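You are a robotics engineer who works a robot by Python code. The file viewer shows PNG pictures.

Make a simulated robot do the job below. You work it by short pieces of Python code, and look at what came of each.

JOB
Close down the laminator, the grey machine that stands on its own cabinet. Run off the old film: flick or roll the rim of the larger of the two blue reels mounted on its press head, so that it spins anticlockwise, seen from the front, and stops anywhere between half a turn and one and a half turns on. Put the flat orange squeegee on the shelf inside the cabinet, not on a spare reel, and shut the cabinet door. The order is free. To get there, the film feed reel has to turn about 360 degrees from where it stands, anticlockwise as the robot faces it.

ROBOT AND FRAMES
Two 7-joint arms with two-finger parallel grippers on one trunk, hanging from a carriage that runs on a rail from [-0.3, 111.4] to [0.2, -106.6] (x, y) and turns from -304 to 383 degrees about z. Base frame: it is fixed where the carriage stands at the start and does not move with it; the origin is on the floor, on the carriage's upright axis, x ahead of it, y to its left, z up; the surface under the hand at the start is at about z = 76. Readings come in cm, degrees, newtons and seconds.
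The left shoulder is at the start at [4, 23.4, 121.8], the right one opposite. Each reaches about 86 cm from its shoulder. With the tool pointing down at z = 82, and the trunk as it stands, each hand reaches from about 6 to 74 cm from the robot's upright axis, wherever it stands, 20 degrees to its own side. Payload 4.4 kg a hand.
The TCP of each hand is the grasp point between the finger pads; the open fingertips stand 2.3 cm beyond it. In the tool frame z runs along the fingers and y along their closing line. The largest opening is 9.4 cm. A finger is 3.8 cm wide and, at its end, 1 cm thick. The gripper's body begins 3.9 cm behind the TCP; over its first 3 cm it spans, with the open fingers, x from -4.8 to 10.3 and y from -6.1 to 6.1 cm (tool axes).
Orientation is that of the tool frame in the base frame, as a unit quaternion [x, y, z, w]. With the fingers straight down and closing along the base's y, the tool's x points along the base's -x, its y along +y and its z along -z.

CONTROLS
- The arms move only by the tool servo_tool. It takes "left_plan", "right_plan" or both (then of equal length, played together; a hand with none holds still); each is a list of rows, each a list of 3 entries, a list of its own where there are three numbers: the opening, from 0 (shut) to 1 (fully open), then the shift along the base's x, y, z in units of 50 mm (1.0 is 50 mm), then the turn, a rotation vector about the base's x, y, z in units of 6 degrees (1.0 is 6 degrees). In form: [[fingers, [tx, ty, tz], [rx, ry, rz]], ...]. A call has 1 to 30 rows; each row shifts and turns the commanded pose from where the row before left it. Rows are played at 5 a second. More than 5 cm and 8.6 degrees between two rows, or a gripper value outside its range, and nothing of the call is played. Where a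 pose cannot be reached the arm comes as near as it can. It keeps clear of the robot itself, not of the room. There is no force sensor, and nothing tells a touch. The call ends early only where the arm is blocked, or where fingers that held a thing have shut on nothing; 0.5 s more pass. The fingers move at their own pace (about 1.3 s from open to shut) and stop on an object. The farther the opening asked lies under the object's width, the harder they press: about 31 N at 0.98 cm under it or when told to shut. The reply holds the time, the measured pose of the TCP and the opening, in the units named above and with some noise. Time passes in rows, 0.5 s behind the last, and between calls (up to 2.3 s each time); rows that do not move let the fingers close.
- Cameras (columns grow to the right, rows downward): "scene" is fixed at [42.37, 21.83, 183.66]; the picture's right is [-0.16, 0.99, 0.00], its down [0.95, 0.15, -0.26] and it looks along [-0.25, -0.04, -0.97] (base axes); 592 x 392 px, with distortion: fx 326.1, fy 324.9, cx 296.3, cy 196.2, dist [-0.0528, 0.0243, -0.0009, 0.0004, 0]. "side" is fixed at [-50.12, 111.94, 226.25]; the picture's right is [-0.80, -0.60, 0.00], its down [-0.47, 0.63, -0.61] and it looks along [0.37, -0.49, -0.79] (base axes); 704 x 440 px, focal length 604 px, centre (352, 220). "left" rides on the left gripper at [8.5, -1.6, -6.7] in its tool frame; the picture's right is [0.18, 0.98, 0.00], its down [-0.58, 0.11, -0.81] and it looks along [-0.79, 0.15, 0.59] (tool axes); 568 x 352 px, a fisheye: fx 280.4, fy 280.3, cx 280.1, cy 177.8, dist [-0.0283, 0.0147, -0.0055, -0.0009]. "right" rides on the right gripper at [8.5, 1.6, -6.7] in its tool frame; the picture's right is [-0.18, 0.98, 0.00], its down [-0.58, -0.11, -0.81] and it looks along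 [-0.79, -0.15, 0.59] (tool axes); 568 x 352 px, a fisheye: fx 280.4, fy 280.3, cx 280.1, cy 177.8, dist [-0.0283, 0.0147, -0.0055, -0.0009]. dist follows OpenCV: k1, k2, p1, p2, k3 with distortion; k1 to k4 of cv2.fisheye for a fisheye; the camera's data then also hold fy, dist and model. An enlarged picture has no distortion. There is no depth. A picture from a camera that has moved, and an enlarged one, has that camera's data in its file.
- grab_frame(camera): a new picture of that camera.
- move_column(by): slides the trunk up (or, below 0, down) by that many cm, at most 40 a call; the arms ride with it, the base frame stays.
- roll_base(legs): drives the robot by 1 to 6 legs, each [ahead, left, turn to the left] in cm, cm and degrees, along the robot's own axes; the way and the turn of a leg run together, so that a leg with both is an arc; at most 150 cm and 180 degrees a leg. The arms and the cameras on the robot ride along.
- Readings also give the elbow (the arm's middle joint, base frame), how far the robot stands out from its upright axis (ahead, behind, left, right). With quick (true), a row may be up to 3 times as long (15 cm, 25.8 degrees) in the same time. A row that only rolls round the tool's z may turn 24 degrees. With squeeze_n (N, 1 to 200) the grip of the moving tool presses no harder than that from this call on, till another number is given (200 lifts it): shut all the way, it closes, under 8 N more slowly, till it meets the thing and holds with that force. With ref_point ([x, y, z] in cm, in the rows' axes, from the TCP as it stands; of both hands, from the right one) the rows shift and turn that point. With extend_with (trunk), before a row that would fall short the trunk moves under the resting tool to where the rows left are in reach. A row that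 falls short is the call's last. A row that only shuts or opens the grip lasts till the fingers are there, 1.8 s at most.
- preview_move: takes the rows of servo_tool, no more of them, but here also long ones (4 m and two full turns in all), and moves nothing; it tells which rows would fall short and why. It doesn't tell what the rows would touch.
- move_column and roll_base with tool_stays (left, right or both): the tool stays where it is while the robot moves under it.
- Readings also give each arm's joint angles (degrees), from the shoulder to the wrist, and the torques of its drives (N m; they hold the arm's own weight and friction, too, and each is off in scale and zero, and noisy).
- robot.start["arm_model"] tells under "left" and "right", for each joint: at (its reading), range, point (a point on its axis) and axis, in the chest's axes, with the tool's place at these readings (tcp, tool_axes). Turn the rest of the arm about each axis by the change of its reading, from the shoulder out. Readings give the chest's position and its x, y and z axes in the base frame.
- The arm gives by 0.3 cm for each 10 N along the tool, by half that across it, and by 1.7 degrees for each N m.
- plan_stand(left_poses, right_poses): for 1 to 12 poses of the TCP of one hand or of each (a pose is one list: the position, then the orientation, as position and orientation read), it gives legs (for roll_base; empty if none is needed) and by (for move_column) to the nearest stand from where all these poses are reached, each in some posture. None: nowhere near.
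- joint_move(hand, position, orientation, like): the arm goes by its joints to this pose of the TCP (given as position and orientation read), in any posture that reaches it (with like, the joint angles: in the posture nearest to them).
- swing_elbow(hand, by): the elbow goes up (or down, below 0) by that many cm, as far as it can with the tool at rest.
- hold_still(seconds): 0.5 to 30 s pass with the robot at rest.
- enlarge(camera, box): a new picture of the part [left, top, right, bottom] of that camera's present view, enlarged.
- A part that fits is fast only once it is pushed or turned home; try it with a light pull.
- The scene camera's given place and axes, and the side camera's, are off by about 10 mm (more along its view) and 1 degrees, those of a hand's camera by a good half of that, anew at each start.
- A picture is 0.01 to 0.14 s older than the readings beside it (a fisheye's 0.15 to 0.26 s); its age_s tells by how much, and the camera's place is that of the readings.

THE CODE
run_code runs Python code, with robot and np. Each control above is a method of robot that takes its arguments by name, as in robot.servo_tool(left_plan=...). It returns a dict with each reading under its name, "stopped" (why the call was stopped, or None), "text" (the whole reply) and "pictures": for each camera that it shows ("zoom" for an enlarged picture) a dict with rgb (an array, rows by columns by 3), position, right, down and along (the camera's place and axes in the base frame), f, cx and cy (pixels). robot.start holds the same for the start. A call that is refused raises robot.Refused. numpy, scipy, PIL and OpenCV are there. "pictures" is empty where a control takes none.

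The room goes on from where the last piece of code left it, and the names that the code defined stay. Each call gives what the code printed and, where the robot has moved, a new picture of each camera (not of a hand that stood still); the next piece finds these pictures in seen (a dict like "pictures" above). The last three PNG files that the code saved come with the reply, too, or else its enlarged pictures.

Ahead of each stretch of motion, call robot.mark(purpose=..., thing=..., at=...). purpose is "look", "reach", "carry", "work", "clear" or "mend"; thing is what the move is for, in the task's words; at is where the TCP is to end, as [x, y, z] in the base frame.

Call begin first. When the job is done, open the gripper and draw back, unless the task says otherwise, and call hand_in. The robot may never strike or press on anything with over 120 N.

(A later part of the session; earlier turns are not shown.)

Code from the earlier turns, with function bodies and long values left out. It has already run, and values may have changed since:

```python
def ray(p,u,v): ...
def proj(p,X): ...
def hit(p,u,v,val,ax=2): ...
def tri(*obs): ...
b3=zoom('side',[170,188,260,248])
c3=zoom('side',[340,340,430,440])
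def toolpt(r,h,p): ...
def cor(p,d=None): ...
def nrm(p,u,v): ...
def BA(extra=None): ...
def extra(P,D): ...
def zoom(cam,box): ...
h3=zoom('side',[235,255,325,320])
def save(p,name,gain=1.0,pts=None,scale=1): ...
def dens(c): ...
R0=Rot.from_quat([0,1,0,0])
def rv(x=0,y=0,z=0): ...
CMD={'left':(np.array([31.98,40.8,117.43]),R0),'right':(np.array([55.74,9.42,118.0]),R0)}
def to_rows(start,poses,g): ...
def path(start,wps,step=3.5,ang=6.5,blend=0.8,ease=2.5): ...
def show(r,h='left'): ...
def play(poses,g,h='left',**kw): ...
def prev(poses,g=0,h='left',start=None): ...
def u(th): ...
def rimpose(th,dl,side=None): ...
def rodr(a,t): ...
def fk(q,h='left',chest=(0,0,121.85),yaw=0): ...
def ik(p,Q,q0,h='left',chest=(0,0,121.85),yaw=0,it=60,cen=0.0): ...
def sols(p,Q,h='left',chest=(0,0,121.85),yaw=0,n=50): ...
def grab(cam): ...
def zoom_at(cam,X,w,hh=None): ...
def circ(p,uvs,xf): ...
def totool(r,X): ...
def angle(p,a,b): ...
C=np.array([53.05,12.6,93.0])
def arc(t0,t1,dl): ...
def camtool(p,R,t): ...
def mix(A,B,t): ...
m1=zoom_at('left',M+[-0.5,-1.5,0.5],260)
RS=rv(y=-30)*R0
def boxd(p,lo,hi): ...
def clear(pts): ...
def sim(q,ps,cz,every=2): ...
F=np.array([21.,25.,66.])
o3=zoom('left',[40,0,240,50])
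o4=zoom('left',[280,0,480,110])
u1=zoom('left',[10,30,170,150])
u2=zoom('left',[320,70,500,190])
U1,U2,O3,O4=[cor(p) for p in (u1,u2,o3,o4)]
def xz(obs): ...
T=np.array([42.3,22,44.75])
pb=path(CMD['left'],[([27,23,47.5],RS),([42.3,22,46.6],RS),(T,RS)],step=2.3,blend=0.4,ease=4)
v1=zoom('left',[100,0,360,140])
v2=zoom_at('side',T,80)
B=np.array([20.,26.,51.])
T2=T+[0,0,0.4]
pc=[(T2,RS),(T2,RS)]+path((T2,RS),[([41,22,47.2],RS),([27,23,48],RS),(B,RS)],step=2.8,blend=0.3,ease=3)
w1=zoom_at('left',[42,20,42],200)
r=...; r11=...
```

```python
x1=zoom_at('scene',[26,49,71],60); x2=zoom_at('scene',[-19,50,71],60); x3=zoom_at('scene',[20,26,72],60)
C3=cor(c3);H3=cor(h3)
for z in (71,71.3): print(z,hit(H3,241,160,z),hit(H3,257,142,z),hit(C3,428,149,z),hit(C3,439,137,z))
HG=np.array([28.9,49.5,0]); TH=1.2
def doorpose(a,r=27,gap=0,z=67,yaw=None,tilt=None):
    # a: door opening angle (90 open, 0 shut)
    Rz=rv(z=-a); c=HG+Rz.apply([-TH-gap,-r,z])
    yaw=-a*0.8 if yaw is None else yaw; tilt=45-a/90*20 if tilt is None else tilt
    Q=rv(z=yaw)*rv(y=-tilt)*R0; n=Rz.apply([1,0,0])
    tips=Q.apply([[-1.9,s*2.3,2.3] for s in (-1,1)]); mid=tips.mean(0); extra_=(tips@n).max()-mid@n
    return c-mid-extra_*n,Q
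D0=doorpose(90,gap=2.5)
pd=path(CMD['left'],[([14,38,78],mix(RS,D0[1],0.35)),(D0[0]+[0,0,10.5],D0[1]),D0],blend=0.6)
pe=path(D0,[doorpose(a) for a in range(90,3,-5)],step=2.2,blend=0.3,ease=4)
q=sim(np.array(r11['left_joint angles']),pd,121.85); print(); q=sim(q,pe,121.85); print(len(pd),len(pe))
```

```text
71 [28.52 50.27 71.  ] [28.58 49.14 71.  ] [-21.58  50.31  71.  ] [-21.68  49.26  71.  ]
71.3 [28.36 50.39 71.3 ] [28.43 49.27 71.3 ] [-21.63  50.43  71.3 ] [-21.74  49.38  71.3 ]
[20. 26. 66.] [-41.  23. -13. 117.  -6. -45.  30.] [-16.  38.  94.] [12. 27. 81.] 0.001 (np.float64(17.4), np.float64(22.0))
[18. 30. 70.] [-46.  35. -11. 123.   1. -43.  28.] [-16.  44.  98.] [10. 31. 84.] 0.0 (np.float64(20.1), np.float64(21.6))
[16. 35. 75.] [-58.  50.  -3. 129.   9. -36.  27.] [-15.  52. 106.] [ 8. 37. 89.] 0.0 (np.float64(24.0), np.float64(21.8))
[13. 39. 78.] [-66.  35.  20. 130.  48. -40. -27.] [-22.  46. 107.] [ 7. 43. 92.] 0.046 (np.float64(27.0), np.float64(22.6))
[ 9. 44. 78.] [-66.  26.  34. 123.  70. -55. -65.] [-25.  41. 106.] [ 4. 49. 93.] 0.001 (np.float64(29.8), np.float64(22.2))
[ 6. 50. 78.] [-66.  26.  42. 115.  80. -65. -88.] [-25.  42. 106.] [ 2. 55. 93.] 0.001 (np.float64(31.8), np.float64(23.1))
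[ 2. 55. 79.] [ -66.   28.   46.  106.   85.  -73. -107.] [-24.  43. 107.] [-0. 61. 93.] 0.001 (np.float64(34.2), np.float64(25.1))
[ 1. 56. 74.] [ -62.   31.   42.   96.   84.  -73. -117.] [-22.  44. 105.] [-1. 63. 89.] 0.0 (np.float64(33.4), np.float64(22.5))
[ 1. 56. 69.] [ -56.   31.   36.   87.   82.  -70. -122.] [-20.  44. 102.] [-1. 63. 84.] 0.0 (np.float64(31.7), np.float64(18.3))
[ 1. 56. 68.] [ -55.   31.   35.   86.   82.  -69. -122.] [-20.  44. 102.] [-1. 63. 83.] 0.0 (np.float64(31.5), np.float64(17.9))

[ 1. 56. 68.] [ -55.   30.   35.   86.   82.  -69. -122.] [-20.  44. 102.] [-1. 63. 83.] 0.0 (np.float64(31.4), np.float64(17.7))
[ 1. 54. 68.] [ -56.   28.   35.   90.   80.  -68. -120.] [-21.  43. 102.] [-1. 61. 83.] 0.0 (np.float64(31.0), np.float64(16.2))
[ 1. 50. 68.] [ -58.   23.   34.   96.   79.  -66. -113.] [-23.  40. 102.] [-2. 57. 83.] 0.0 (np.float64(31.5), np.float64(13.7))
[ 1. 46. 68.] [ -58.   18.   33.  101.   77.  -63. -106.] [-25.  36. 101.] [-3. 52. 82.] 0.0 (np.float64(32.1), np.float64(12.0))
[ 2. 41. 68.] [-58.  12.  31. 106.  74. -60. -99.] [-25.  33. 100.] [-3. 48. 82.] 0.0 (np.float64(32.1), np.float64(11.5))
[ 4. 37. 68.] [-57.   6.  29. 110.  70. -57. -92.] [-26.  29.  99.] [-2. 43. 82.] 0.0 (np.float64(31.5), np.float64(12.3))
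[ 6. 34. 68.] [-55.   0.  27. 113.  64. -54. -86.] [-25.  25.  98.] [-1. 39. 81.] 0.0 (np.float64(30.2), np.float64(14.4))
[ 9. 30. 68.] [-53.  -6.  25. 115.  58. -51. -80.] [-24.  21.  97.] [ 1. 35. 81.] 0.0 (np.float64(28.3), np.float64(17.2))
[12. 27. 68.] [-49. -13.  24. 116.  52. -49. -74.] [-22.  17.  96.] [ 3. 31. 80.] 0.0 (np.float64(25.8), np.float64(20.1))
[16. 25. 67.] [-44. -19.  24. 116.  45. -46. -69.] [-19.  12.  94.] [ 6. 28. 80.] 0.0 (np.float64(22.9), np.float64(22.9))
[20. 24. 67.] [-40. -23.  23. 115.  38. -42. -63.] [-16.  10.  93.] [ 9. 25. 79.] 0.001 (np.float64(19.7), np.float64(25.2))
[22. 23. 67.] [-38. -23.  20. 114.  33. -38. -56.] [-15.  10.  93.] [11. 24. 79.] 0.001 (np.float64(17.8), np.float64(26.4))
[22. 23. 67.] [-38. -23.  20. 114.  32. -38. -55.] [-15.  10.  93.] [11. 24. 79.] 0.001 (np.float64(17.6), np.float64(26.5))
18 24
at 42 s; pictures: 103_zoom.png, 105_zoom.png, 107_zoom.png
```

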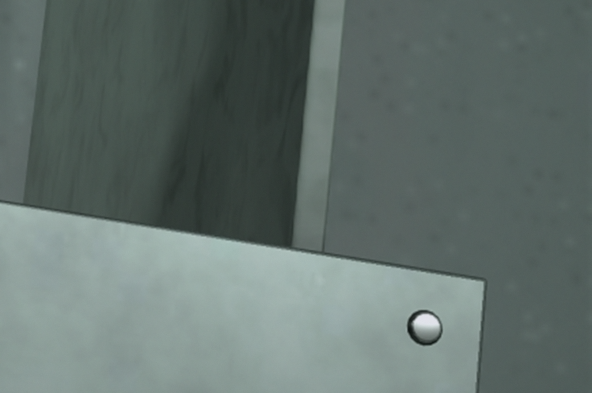

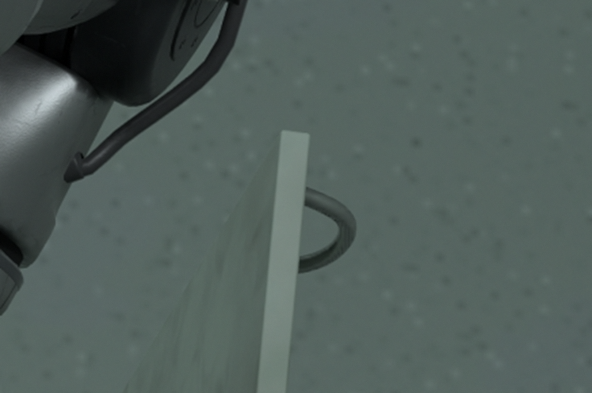

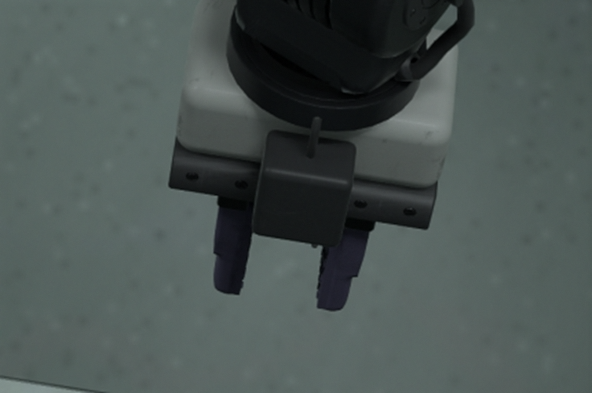

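```python
print(hit(cor(x1),310,100,71.2),hit(cor(x1),336,100,71.2),hit(cor(x1),486,280,76.1),hit(cor(x1),0,202,76.1),hit(cor(x2),281,130,71.2),hit(cor(x2),310,134,71.2))
HG=np.array([28.9,49.25,0])
def dp(a,gap=0): return doorpose(a,r=23,gap=gap,z=67,yaw=-a*0.7,tilt=45-a/90*25)
D0=dp(90,gap=2.5); print(D0[0])
pd=path(CMD['left'],[([17,41,77],rv(z=-25)*rv(y=-20)*R0),(D0[0]+[1,0,9],D0[1]),D0],blend=0.6)
pe=path(D0,[dp(a) for a in range(90,3,-5)],step=2.0,blend=0.3,ease=4)
q=sim(np.array(r11['left_joint angles']),pd,121.85,1); print(); q=sim(q,pe,121.85,3); print(len(pd),len(pe))
# hand's clearance from the open door on the way
hp=np.array([[x,y,z] for x in np.linspace(-4.8,10.3,6) for y in np.linspace(-6.1,6.1,7) for z in (-3.9,-6.9)]+[[x,y,z] for x in (-1.9,0,1.9) for y in (-2.7,-1.4,1.4,2.7) for z in (2.3,0,-2)])
print([round(float(boxd(p+Q.apply(hp),[-21.7,49.1,10],[29,50.5,71.3]).min()),1) for p,Q in pd])
prev(pd+pe[2::3]+[pe[-1]],0.3)
```

```text
[22.54 49.23 71.2 ] [22.39 50.15 71.2 ] [28.54 54.5  76.1 ] [28.58 37.95 76.1 ] [-21.67  49.    71.2 ] [-21.68  50.15  71.2 ]
[ 4.73 56.29 68.51]
[20. 27. 66.] [-40.  23. -13. 117.  -6. -45.  30.] [-16.  38.  93.] [12. 27. 80.] 0.0 (np.float64(17.2), np.float64(21.9))
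[20. 28. 68.] [-41.  28. -13. 119.  -2. -46.  28.] [-16.  40.  95.] [12. 29. 82.] 0.0 (np.float64(17.6), np.float64(21.4))
[19. 31. 69.] [-43.  35. -11. 122.   4. -46.  27.] [-15.  45.  97.] [12. 32. 84.] 0.0 (np.float64(18.5), np.float64(21.0))
[19. 33. 71.] [-46.  43.  -9. 125.  10. -45.  26.] [-14.  49. 101.] [12. 35. 86.] 0.0 (np.float64(19.5), np.float64(20.9))
[18. 36. 73.] [-51.  52.  -6. 126.  16. -43.  25.] [-12.  53. 105.] [12. 38. 88.] 0.0 (np.float64(20.7), np.float64(20.9))
[17. 39. 75.] [-57.  60.  -1. 128.  21. -39.  24.] [-10.  56. 109.] [12. 41. 90.] 0.0 (np.float64(21.9), np.float64(21.4))
[17. 41. 77.] [-66.  62.   9. 127.  31. -35.  14.] [-10.  57. 112.] [12. 44. 92.] 0.025 (np.float64(23.0), np.float64(22.0))
[15. 44. 77.] [-66.  47.  21. 125.  51. -44. -22.] [-17.  52. 109.] [10. 47. 92.] 0.002 (np.float64(24.4), np.float64(21.9))
[13. 46. 77.] [-66.  41.  27. 122.  61. -49. -43.] [-20.  49. 108.] [ 9. 50. 92.] 0.001 (np.float64(25.6), np.float64(21.9))
[11. 49. 77.] [-66.  38.  32. 118.  69. -54. -59.] [-21.  48. 108.] [ 7. 53. 92.] 0.001 (np.float64(26.8), np.float64(22.1))
[ 9. 51. 77.] [-66.  36.  36. 114.  74. -58. -73.] [-22.  47. 108.] [ 6. 55. 93.] 0.001 (np.float64(28.0), np.float64(22.7))
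[ 8. 54. 77.] [-66.  35.  39. 110.  78. -62. -85.] [-22.  47. 108.] [ 5. 58. 93.] 0.001 (np.float64(29.3), np.float64(23.5))
[ 6. 56. 77.] [-66.  36.  40. 105.  81. -63. -94.] [-22.  47. 108.] [ 3. 60. 92.] 0.001 (np.float64(30.2), np.float64(23.8))
[ 5. 56. 74.] [-64.  36.  37. 100.  81. -62. -99.] [-21.  47. 107.] [ 3. 61. 89.] 0.0 (np.float64(29.7), np.float64(21.9))
[ 5. 56. 71.] [ -60.   36.   33.   95.   81.  -61. -102.] [-20.  47. 105.] [ 3. 61. 86.] 0.0 (np.float64(28.8), np.float64(19.3))
[ 5. 56. 69.] [ -58.   35.   31.   92.   80.  -59. -104.] [-20.  46. 104.] [ 2. 61. 84.] 0.0 (np.float64(28.3), np.float64(17.7))
[ 5. 56. 69.] [ -57.   35.   30.   91.   80.  -59. -105.] [-19.  46. 103.] [ 2. 61. 84.] 0.0 (np.float64(28.2), np.float64(17.2))

[ 5. 56. 69.] [ -57.   35.   30.   91.   80.  -59. -104.] [-19.  46. 103.] [ 2. 61. 84.] 0.0 (np.float64(28.2), np.float64(17.1))
[ 5. 52. 68.] [-58.  32.  29.  97.  77. -57. -99.] [-21.  45. 103.] [ 2. 57. 84.] 0.0 (np.float64(28.0), np.float64(15.0))
[ 5. 47. 68.] [-59.  25.  27. 104.  73. -54. -90.] [-23.  40. 102.] [ 0. 52. 83.] 0.0 (np.float64(29.0), np.float64(12.7))
[ 6. 41. 68.] [-58.  17.  25. 109.  68. -50. -80.] [-25.  36. 101.] [ 0. 46. 82.] 0.0 (np.float64(28.9), np.float64(12.1))
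[ 9. 36. 68.] [-55.   9.  23. 113.  60. -48. -71.] [-25.  30.  99.] [ 1. 41. 82.] 0.0 (np.float64(27.6), np.float64(13.8))
[13. 32. 68.] [-51.   0.  21. 116.  52. -45. -63.] [-23.  25.  96.] [ 4. 36. 81.] 0.0 (np.float64(25.2), np.float64(16.8))
[17. 29. 68.] [-45.  -9.  20. 116.  43. -43. -56.] [-20.  19.  93.] [ 7. 31. 80.] 0.0 (np.float64(21.7), np.float64(20.2))
[22. 27. 67.] [-38. -16.  22. 114.  35. -40. -52.] [-16.  14.  92.] [11. 28. 79.] 0.0 (np.float64(18.0), np.float64(22.7))
[23. 27. 67.] [-37. -18.  22. 114.  34. -40. -51.] [-15.  13.  91.] [12. 27. 79.] 0.0 (np.float64(17.2), np.float64(23.1))
17 24
[16.3, 14.1, 10.8, 7.5, 4.4, 3.9, 5.4, 3.9, 3.1, 3.1, 3.2, 4.1, 4.2, 2.7, 2.3, 2.3, 2.3]
every row is in reach
at 42 s; pictures: scene, side
```

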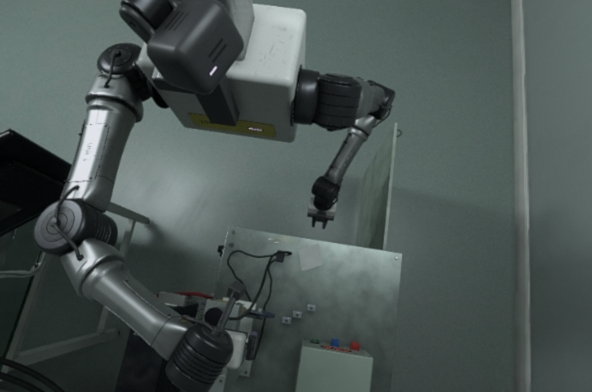

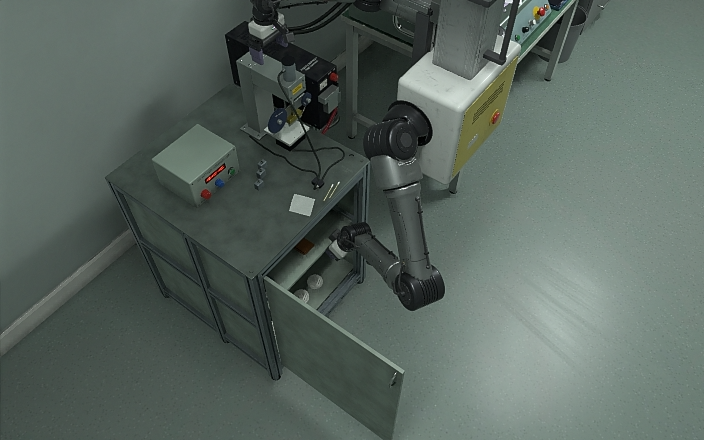

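```python
robot.mark(purpose='reach',thing='cabinet door',at=D0[0].tolist())
r=play(pd,0.3)
if not r['stopped'] and np.linalg.norm(np.array(r['left_position'])-D0[0])<0.7:
    pe=path(D0,[dp(a) for a in range(90,3,-5)],step=1.8,blend=0.3,ease=6); print(len(pe))
    robot.mark(purpose='work',thing='cabinet door',at=pe[-1][0].tolist())
    r=play(pe,0.3); r12=r
    y1=zoom_at('scene',[26,2,71],70); y2=zoom_at('side',[26,10,65],130); y3=zoom_at('scene',[26,36,71],110)
```

```text
t 46.5 stopped None pos [4.68, 56.18, 68.58] cmd [ 4.73 56.29 68.51] rot err [-0.24 -0.1   0.07] grip 2.78 
 q [-48.8, 24.9, 40.2, 91.5, 69.7, -72.8, -108.4] tau [-7.3, 8.88, 5.75, 3.95, 0.23, 0.0, 0.02] elbow [-19.58, 41.02, 98.03] chest [0.05, -0.0, 121.67]
28
t 53.0 stopped None pos [22.68, 26.24, 67.44] cmd [22.68 26.63 67.35] rot err [ 0.12  0.28 -0.16] grip 2.78 
 q [-39.9, -9.4, 13.8, 114.3, 26.9, -34.7, -36.6] tau [-3.86, -1.08, -0.58, 6.67, 0.37, 0.66, -0.02] elbow [-17.31, 18.06, 91.74] chest [0.02, -0.14, 121.82]
at 53 s; pictures: scene, left, side, 113_zoom.png, 115_zoom.png, 117_zoom.png
```

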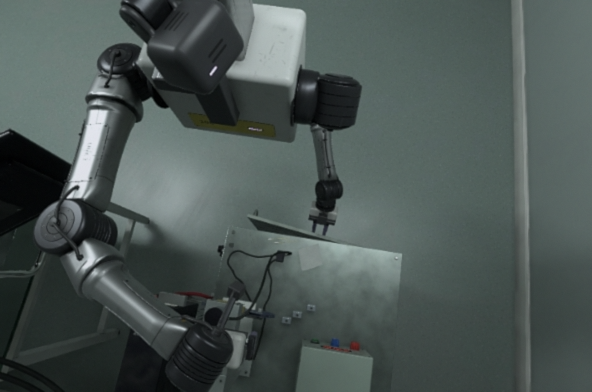

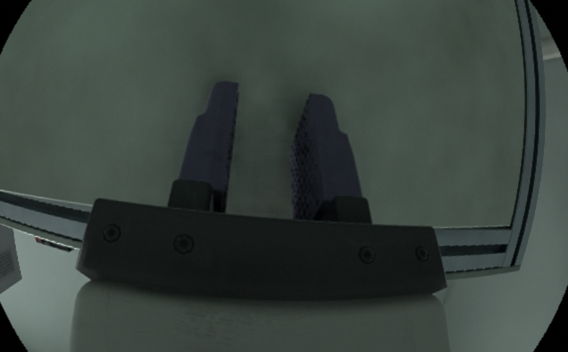

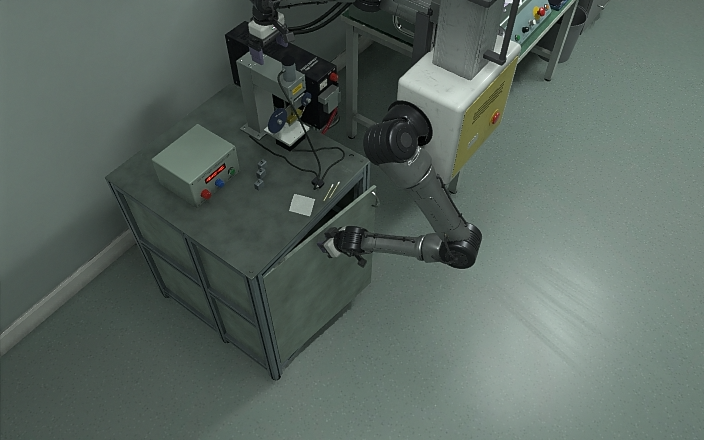

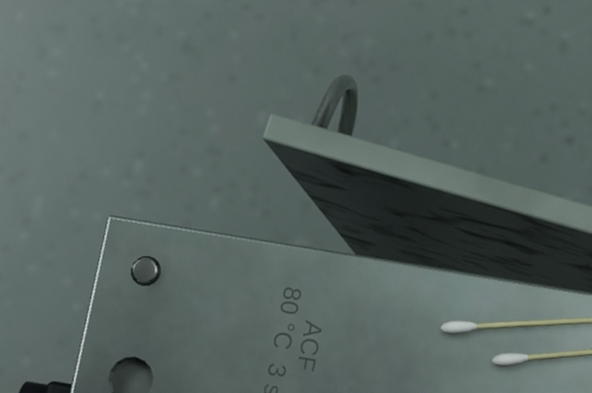

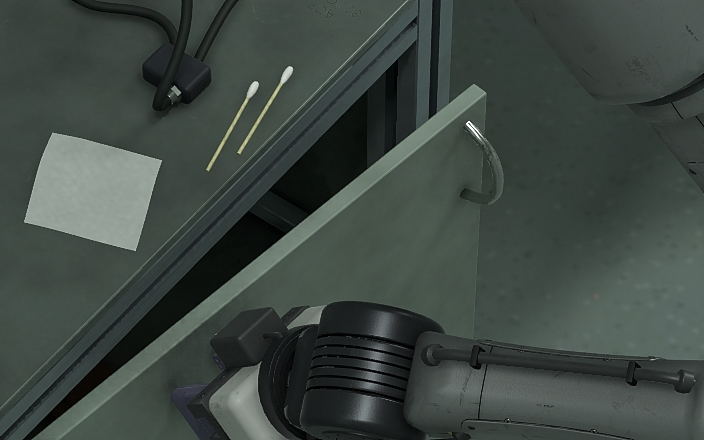

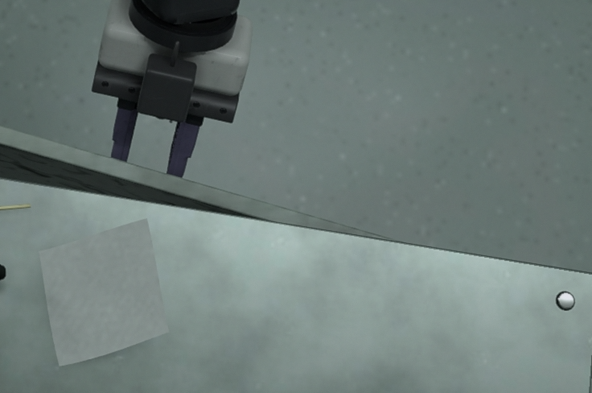

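```python
Y1,Y3=cor(y1),cor(y3)
E=np.array([hit(Y1,271,114,71.2),hit(Y1,591,206,71.2),hit(Y3,0,127,71.2),hit(Y3,150,170,71.2),hit(Y3,390,240,71.2)]); print(E)
k=np.polyfit(E[:,1],E[:,0],1); print('angle',np.degrees(np.arctan(k[0])),'outer face at hinge',np.polyval(k,49.5),'at fingers',np.polyval(k,26.2))
print('table edge',hit(Y1,109,216,76.1),hit(Y1,591,293,76.1),hit(Y3,591,272,76.1))
print('tips',[toolpt(r12,'left',[-1.9,s*2,2.3]) for s in (-1,1)])
```

```text
[[22.63  0.3  71.2 ]
 [24.34 14.37 71.2 ]
 [24.64 16.24 71.2 ]
 [25.87 26.43 71.2 ]
 [27.88 42.46 71.2 ]]
angle 7.101746180097829 outer face at hinge 28.74880699358844 at fingers 25.84591745371813
table edge [28.63 -4.38 76.1 ] [28.58 15.28 76.1 ] [28.47 54.03 76.1 ]
tips [array([25.51, 24.06, 67.07]), array([25.76, 28.05, 67.07])]
at 53 s; pictures: none, as the robot has not moved
```

```python
RD=rv(y=-45)*R0; E1=np.array([26.0,26.3,67.3])
robot.mark(purpose='work',thing='cabinet door',at=E1.tolist())
r=play(path(CMD['left'],[(E1,RD)],step=0.7,ease=4),0.3); r13=r
y4=zoom_at('scene',[26,2,71],70); y5=zoom_at('side',[26,6,65],100); y6=zoom('left',[0,120,120,250])
```

```text
t 55.0 stopped None pos [25.59, 26.2, 67.41] cmd [26.  26.3 67.3] rot err [ 0.03  0.18 -0.36] grip 2.78 
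 q [-36.0, -8.8, 11.9, 112.6, 19.3, -33.3, -27.2] tau [-0.91, -1.65, -1.18, 7.93, 0.35, 1.06, -0.01] elbow [-15.32, 18.49, 90.21] chest [-0.06, 0.07, 121.89]
at 55 s; pictures: scene, left, side, 121_zoom.png, 123_zoom.png, 124_zoom.png
```

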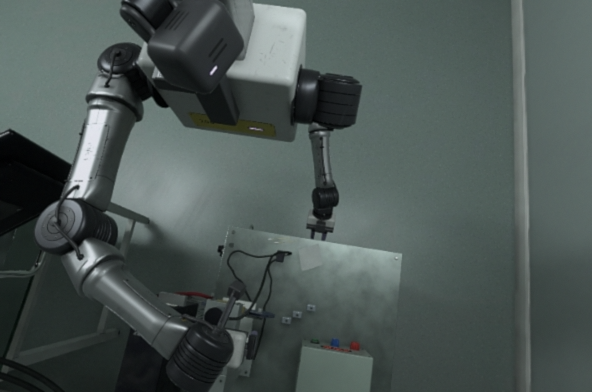

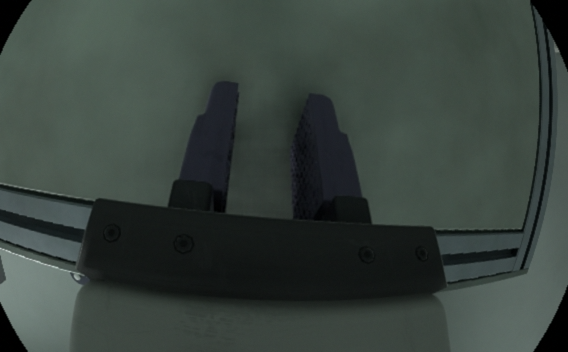

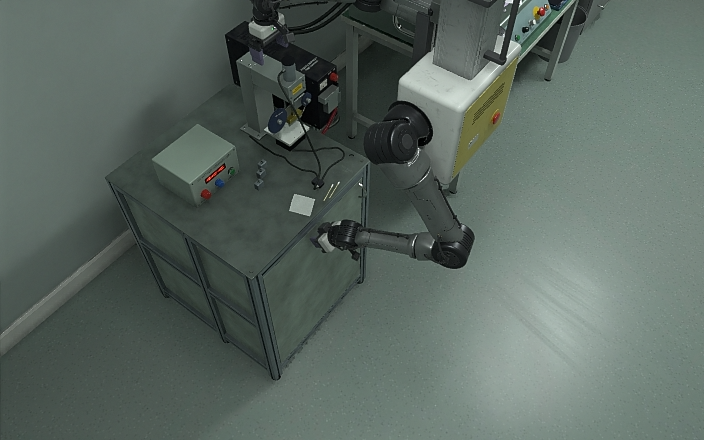

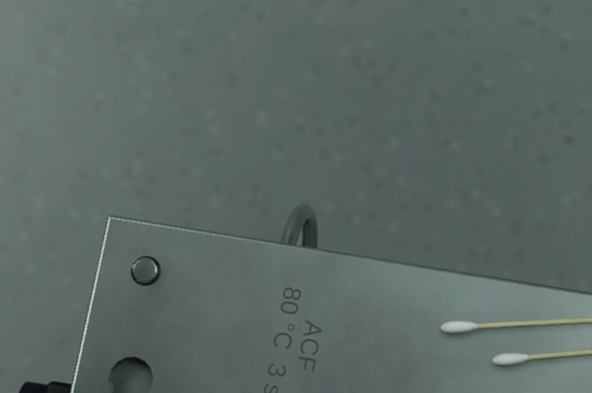

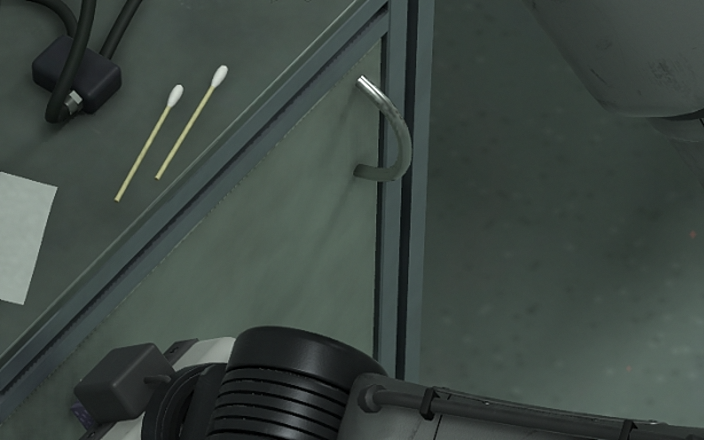

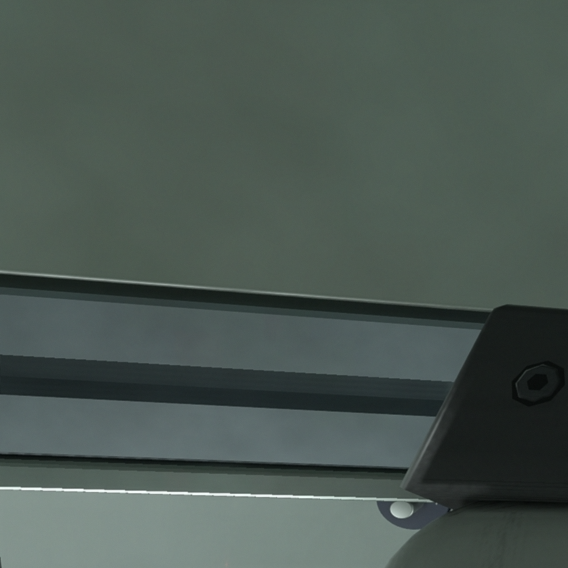

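```python
E2=np.array([13.,28.,66.])
ps=path(CMD['left'],[(E2,RD)],step=2.5,ease=3)
robot.mark(purpose='clear',thing='cabinet door',at=E2.tolist())
r=play(ps,[0.3,0.3]+[1]*(len(ps)-2))
y7=zoom('side',[240,160,390,390]); y8=zoom_at('scene',[26,2,71],70); y9=zoom_at('side',C,80)
```

```text
t 57.2 stopped None pos [12.82, 27.79, 66.16] cmd [13. 28. 66.] rot err [ 0.11 -0.03  0.04] grip 9.43 
 q [-53.9, -0.2, 7.5, 112.0, 29.6, -15.0, -27.8] tau [-8.48, 1.01, 0.11, 5.78, 0.16, 0.71, 0.05] elbow [-24.33, 23.77, 97.27] chest [0.1, -0.05, 121.84]
at 57 s; pictures: scene, left, side, 127_zoom.png, 129_zoom.png, 131_zoom.png
```

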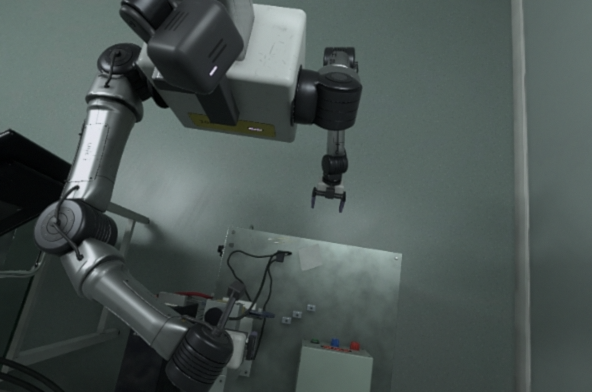

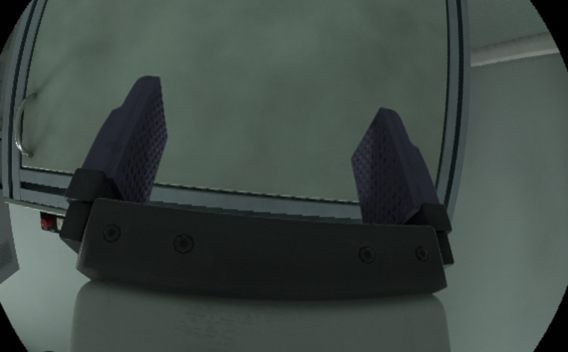

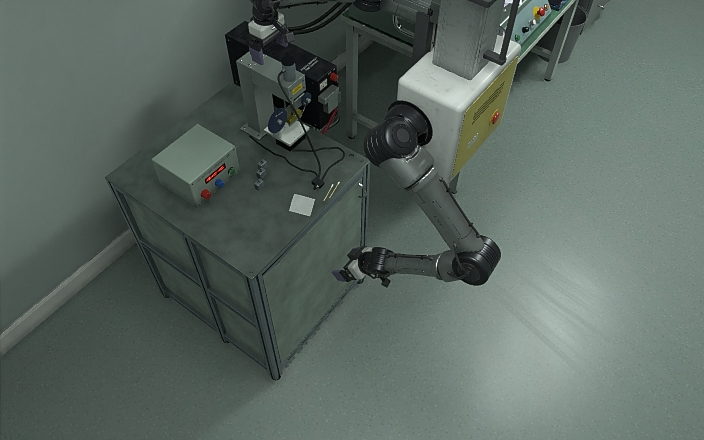

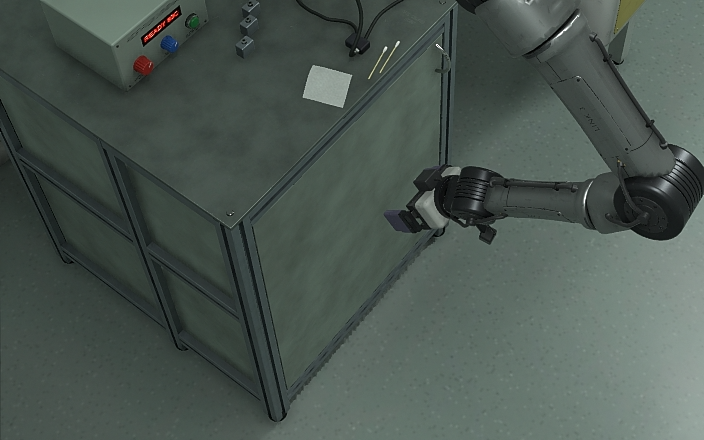

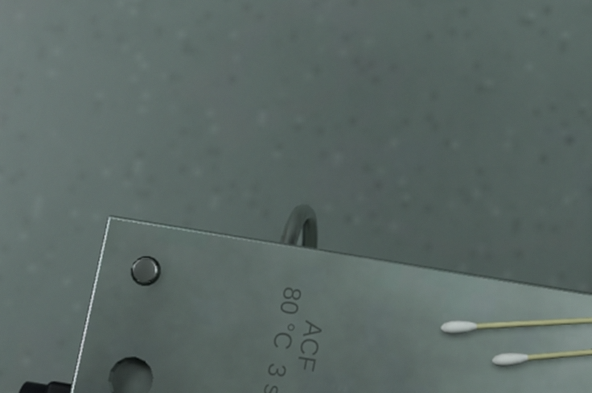

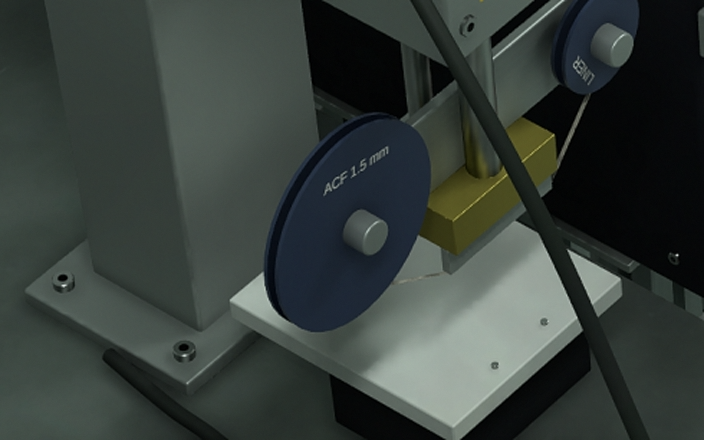

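Request:
hand_in()

```text
Handed in.
```

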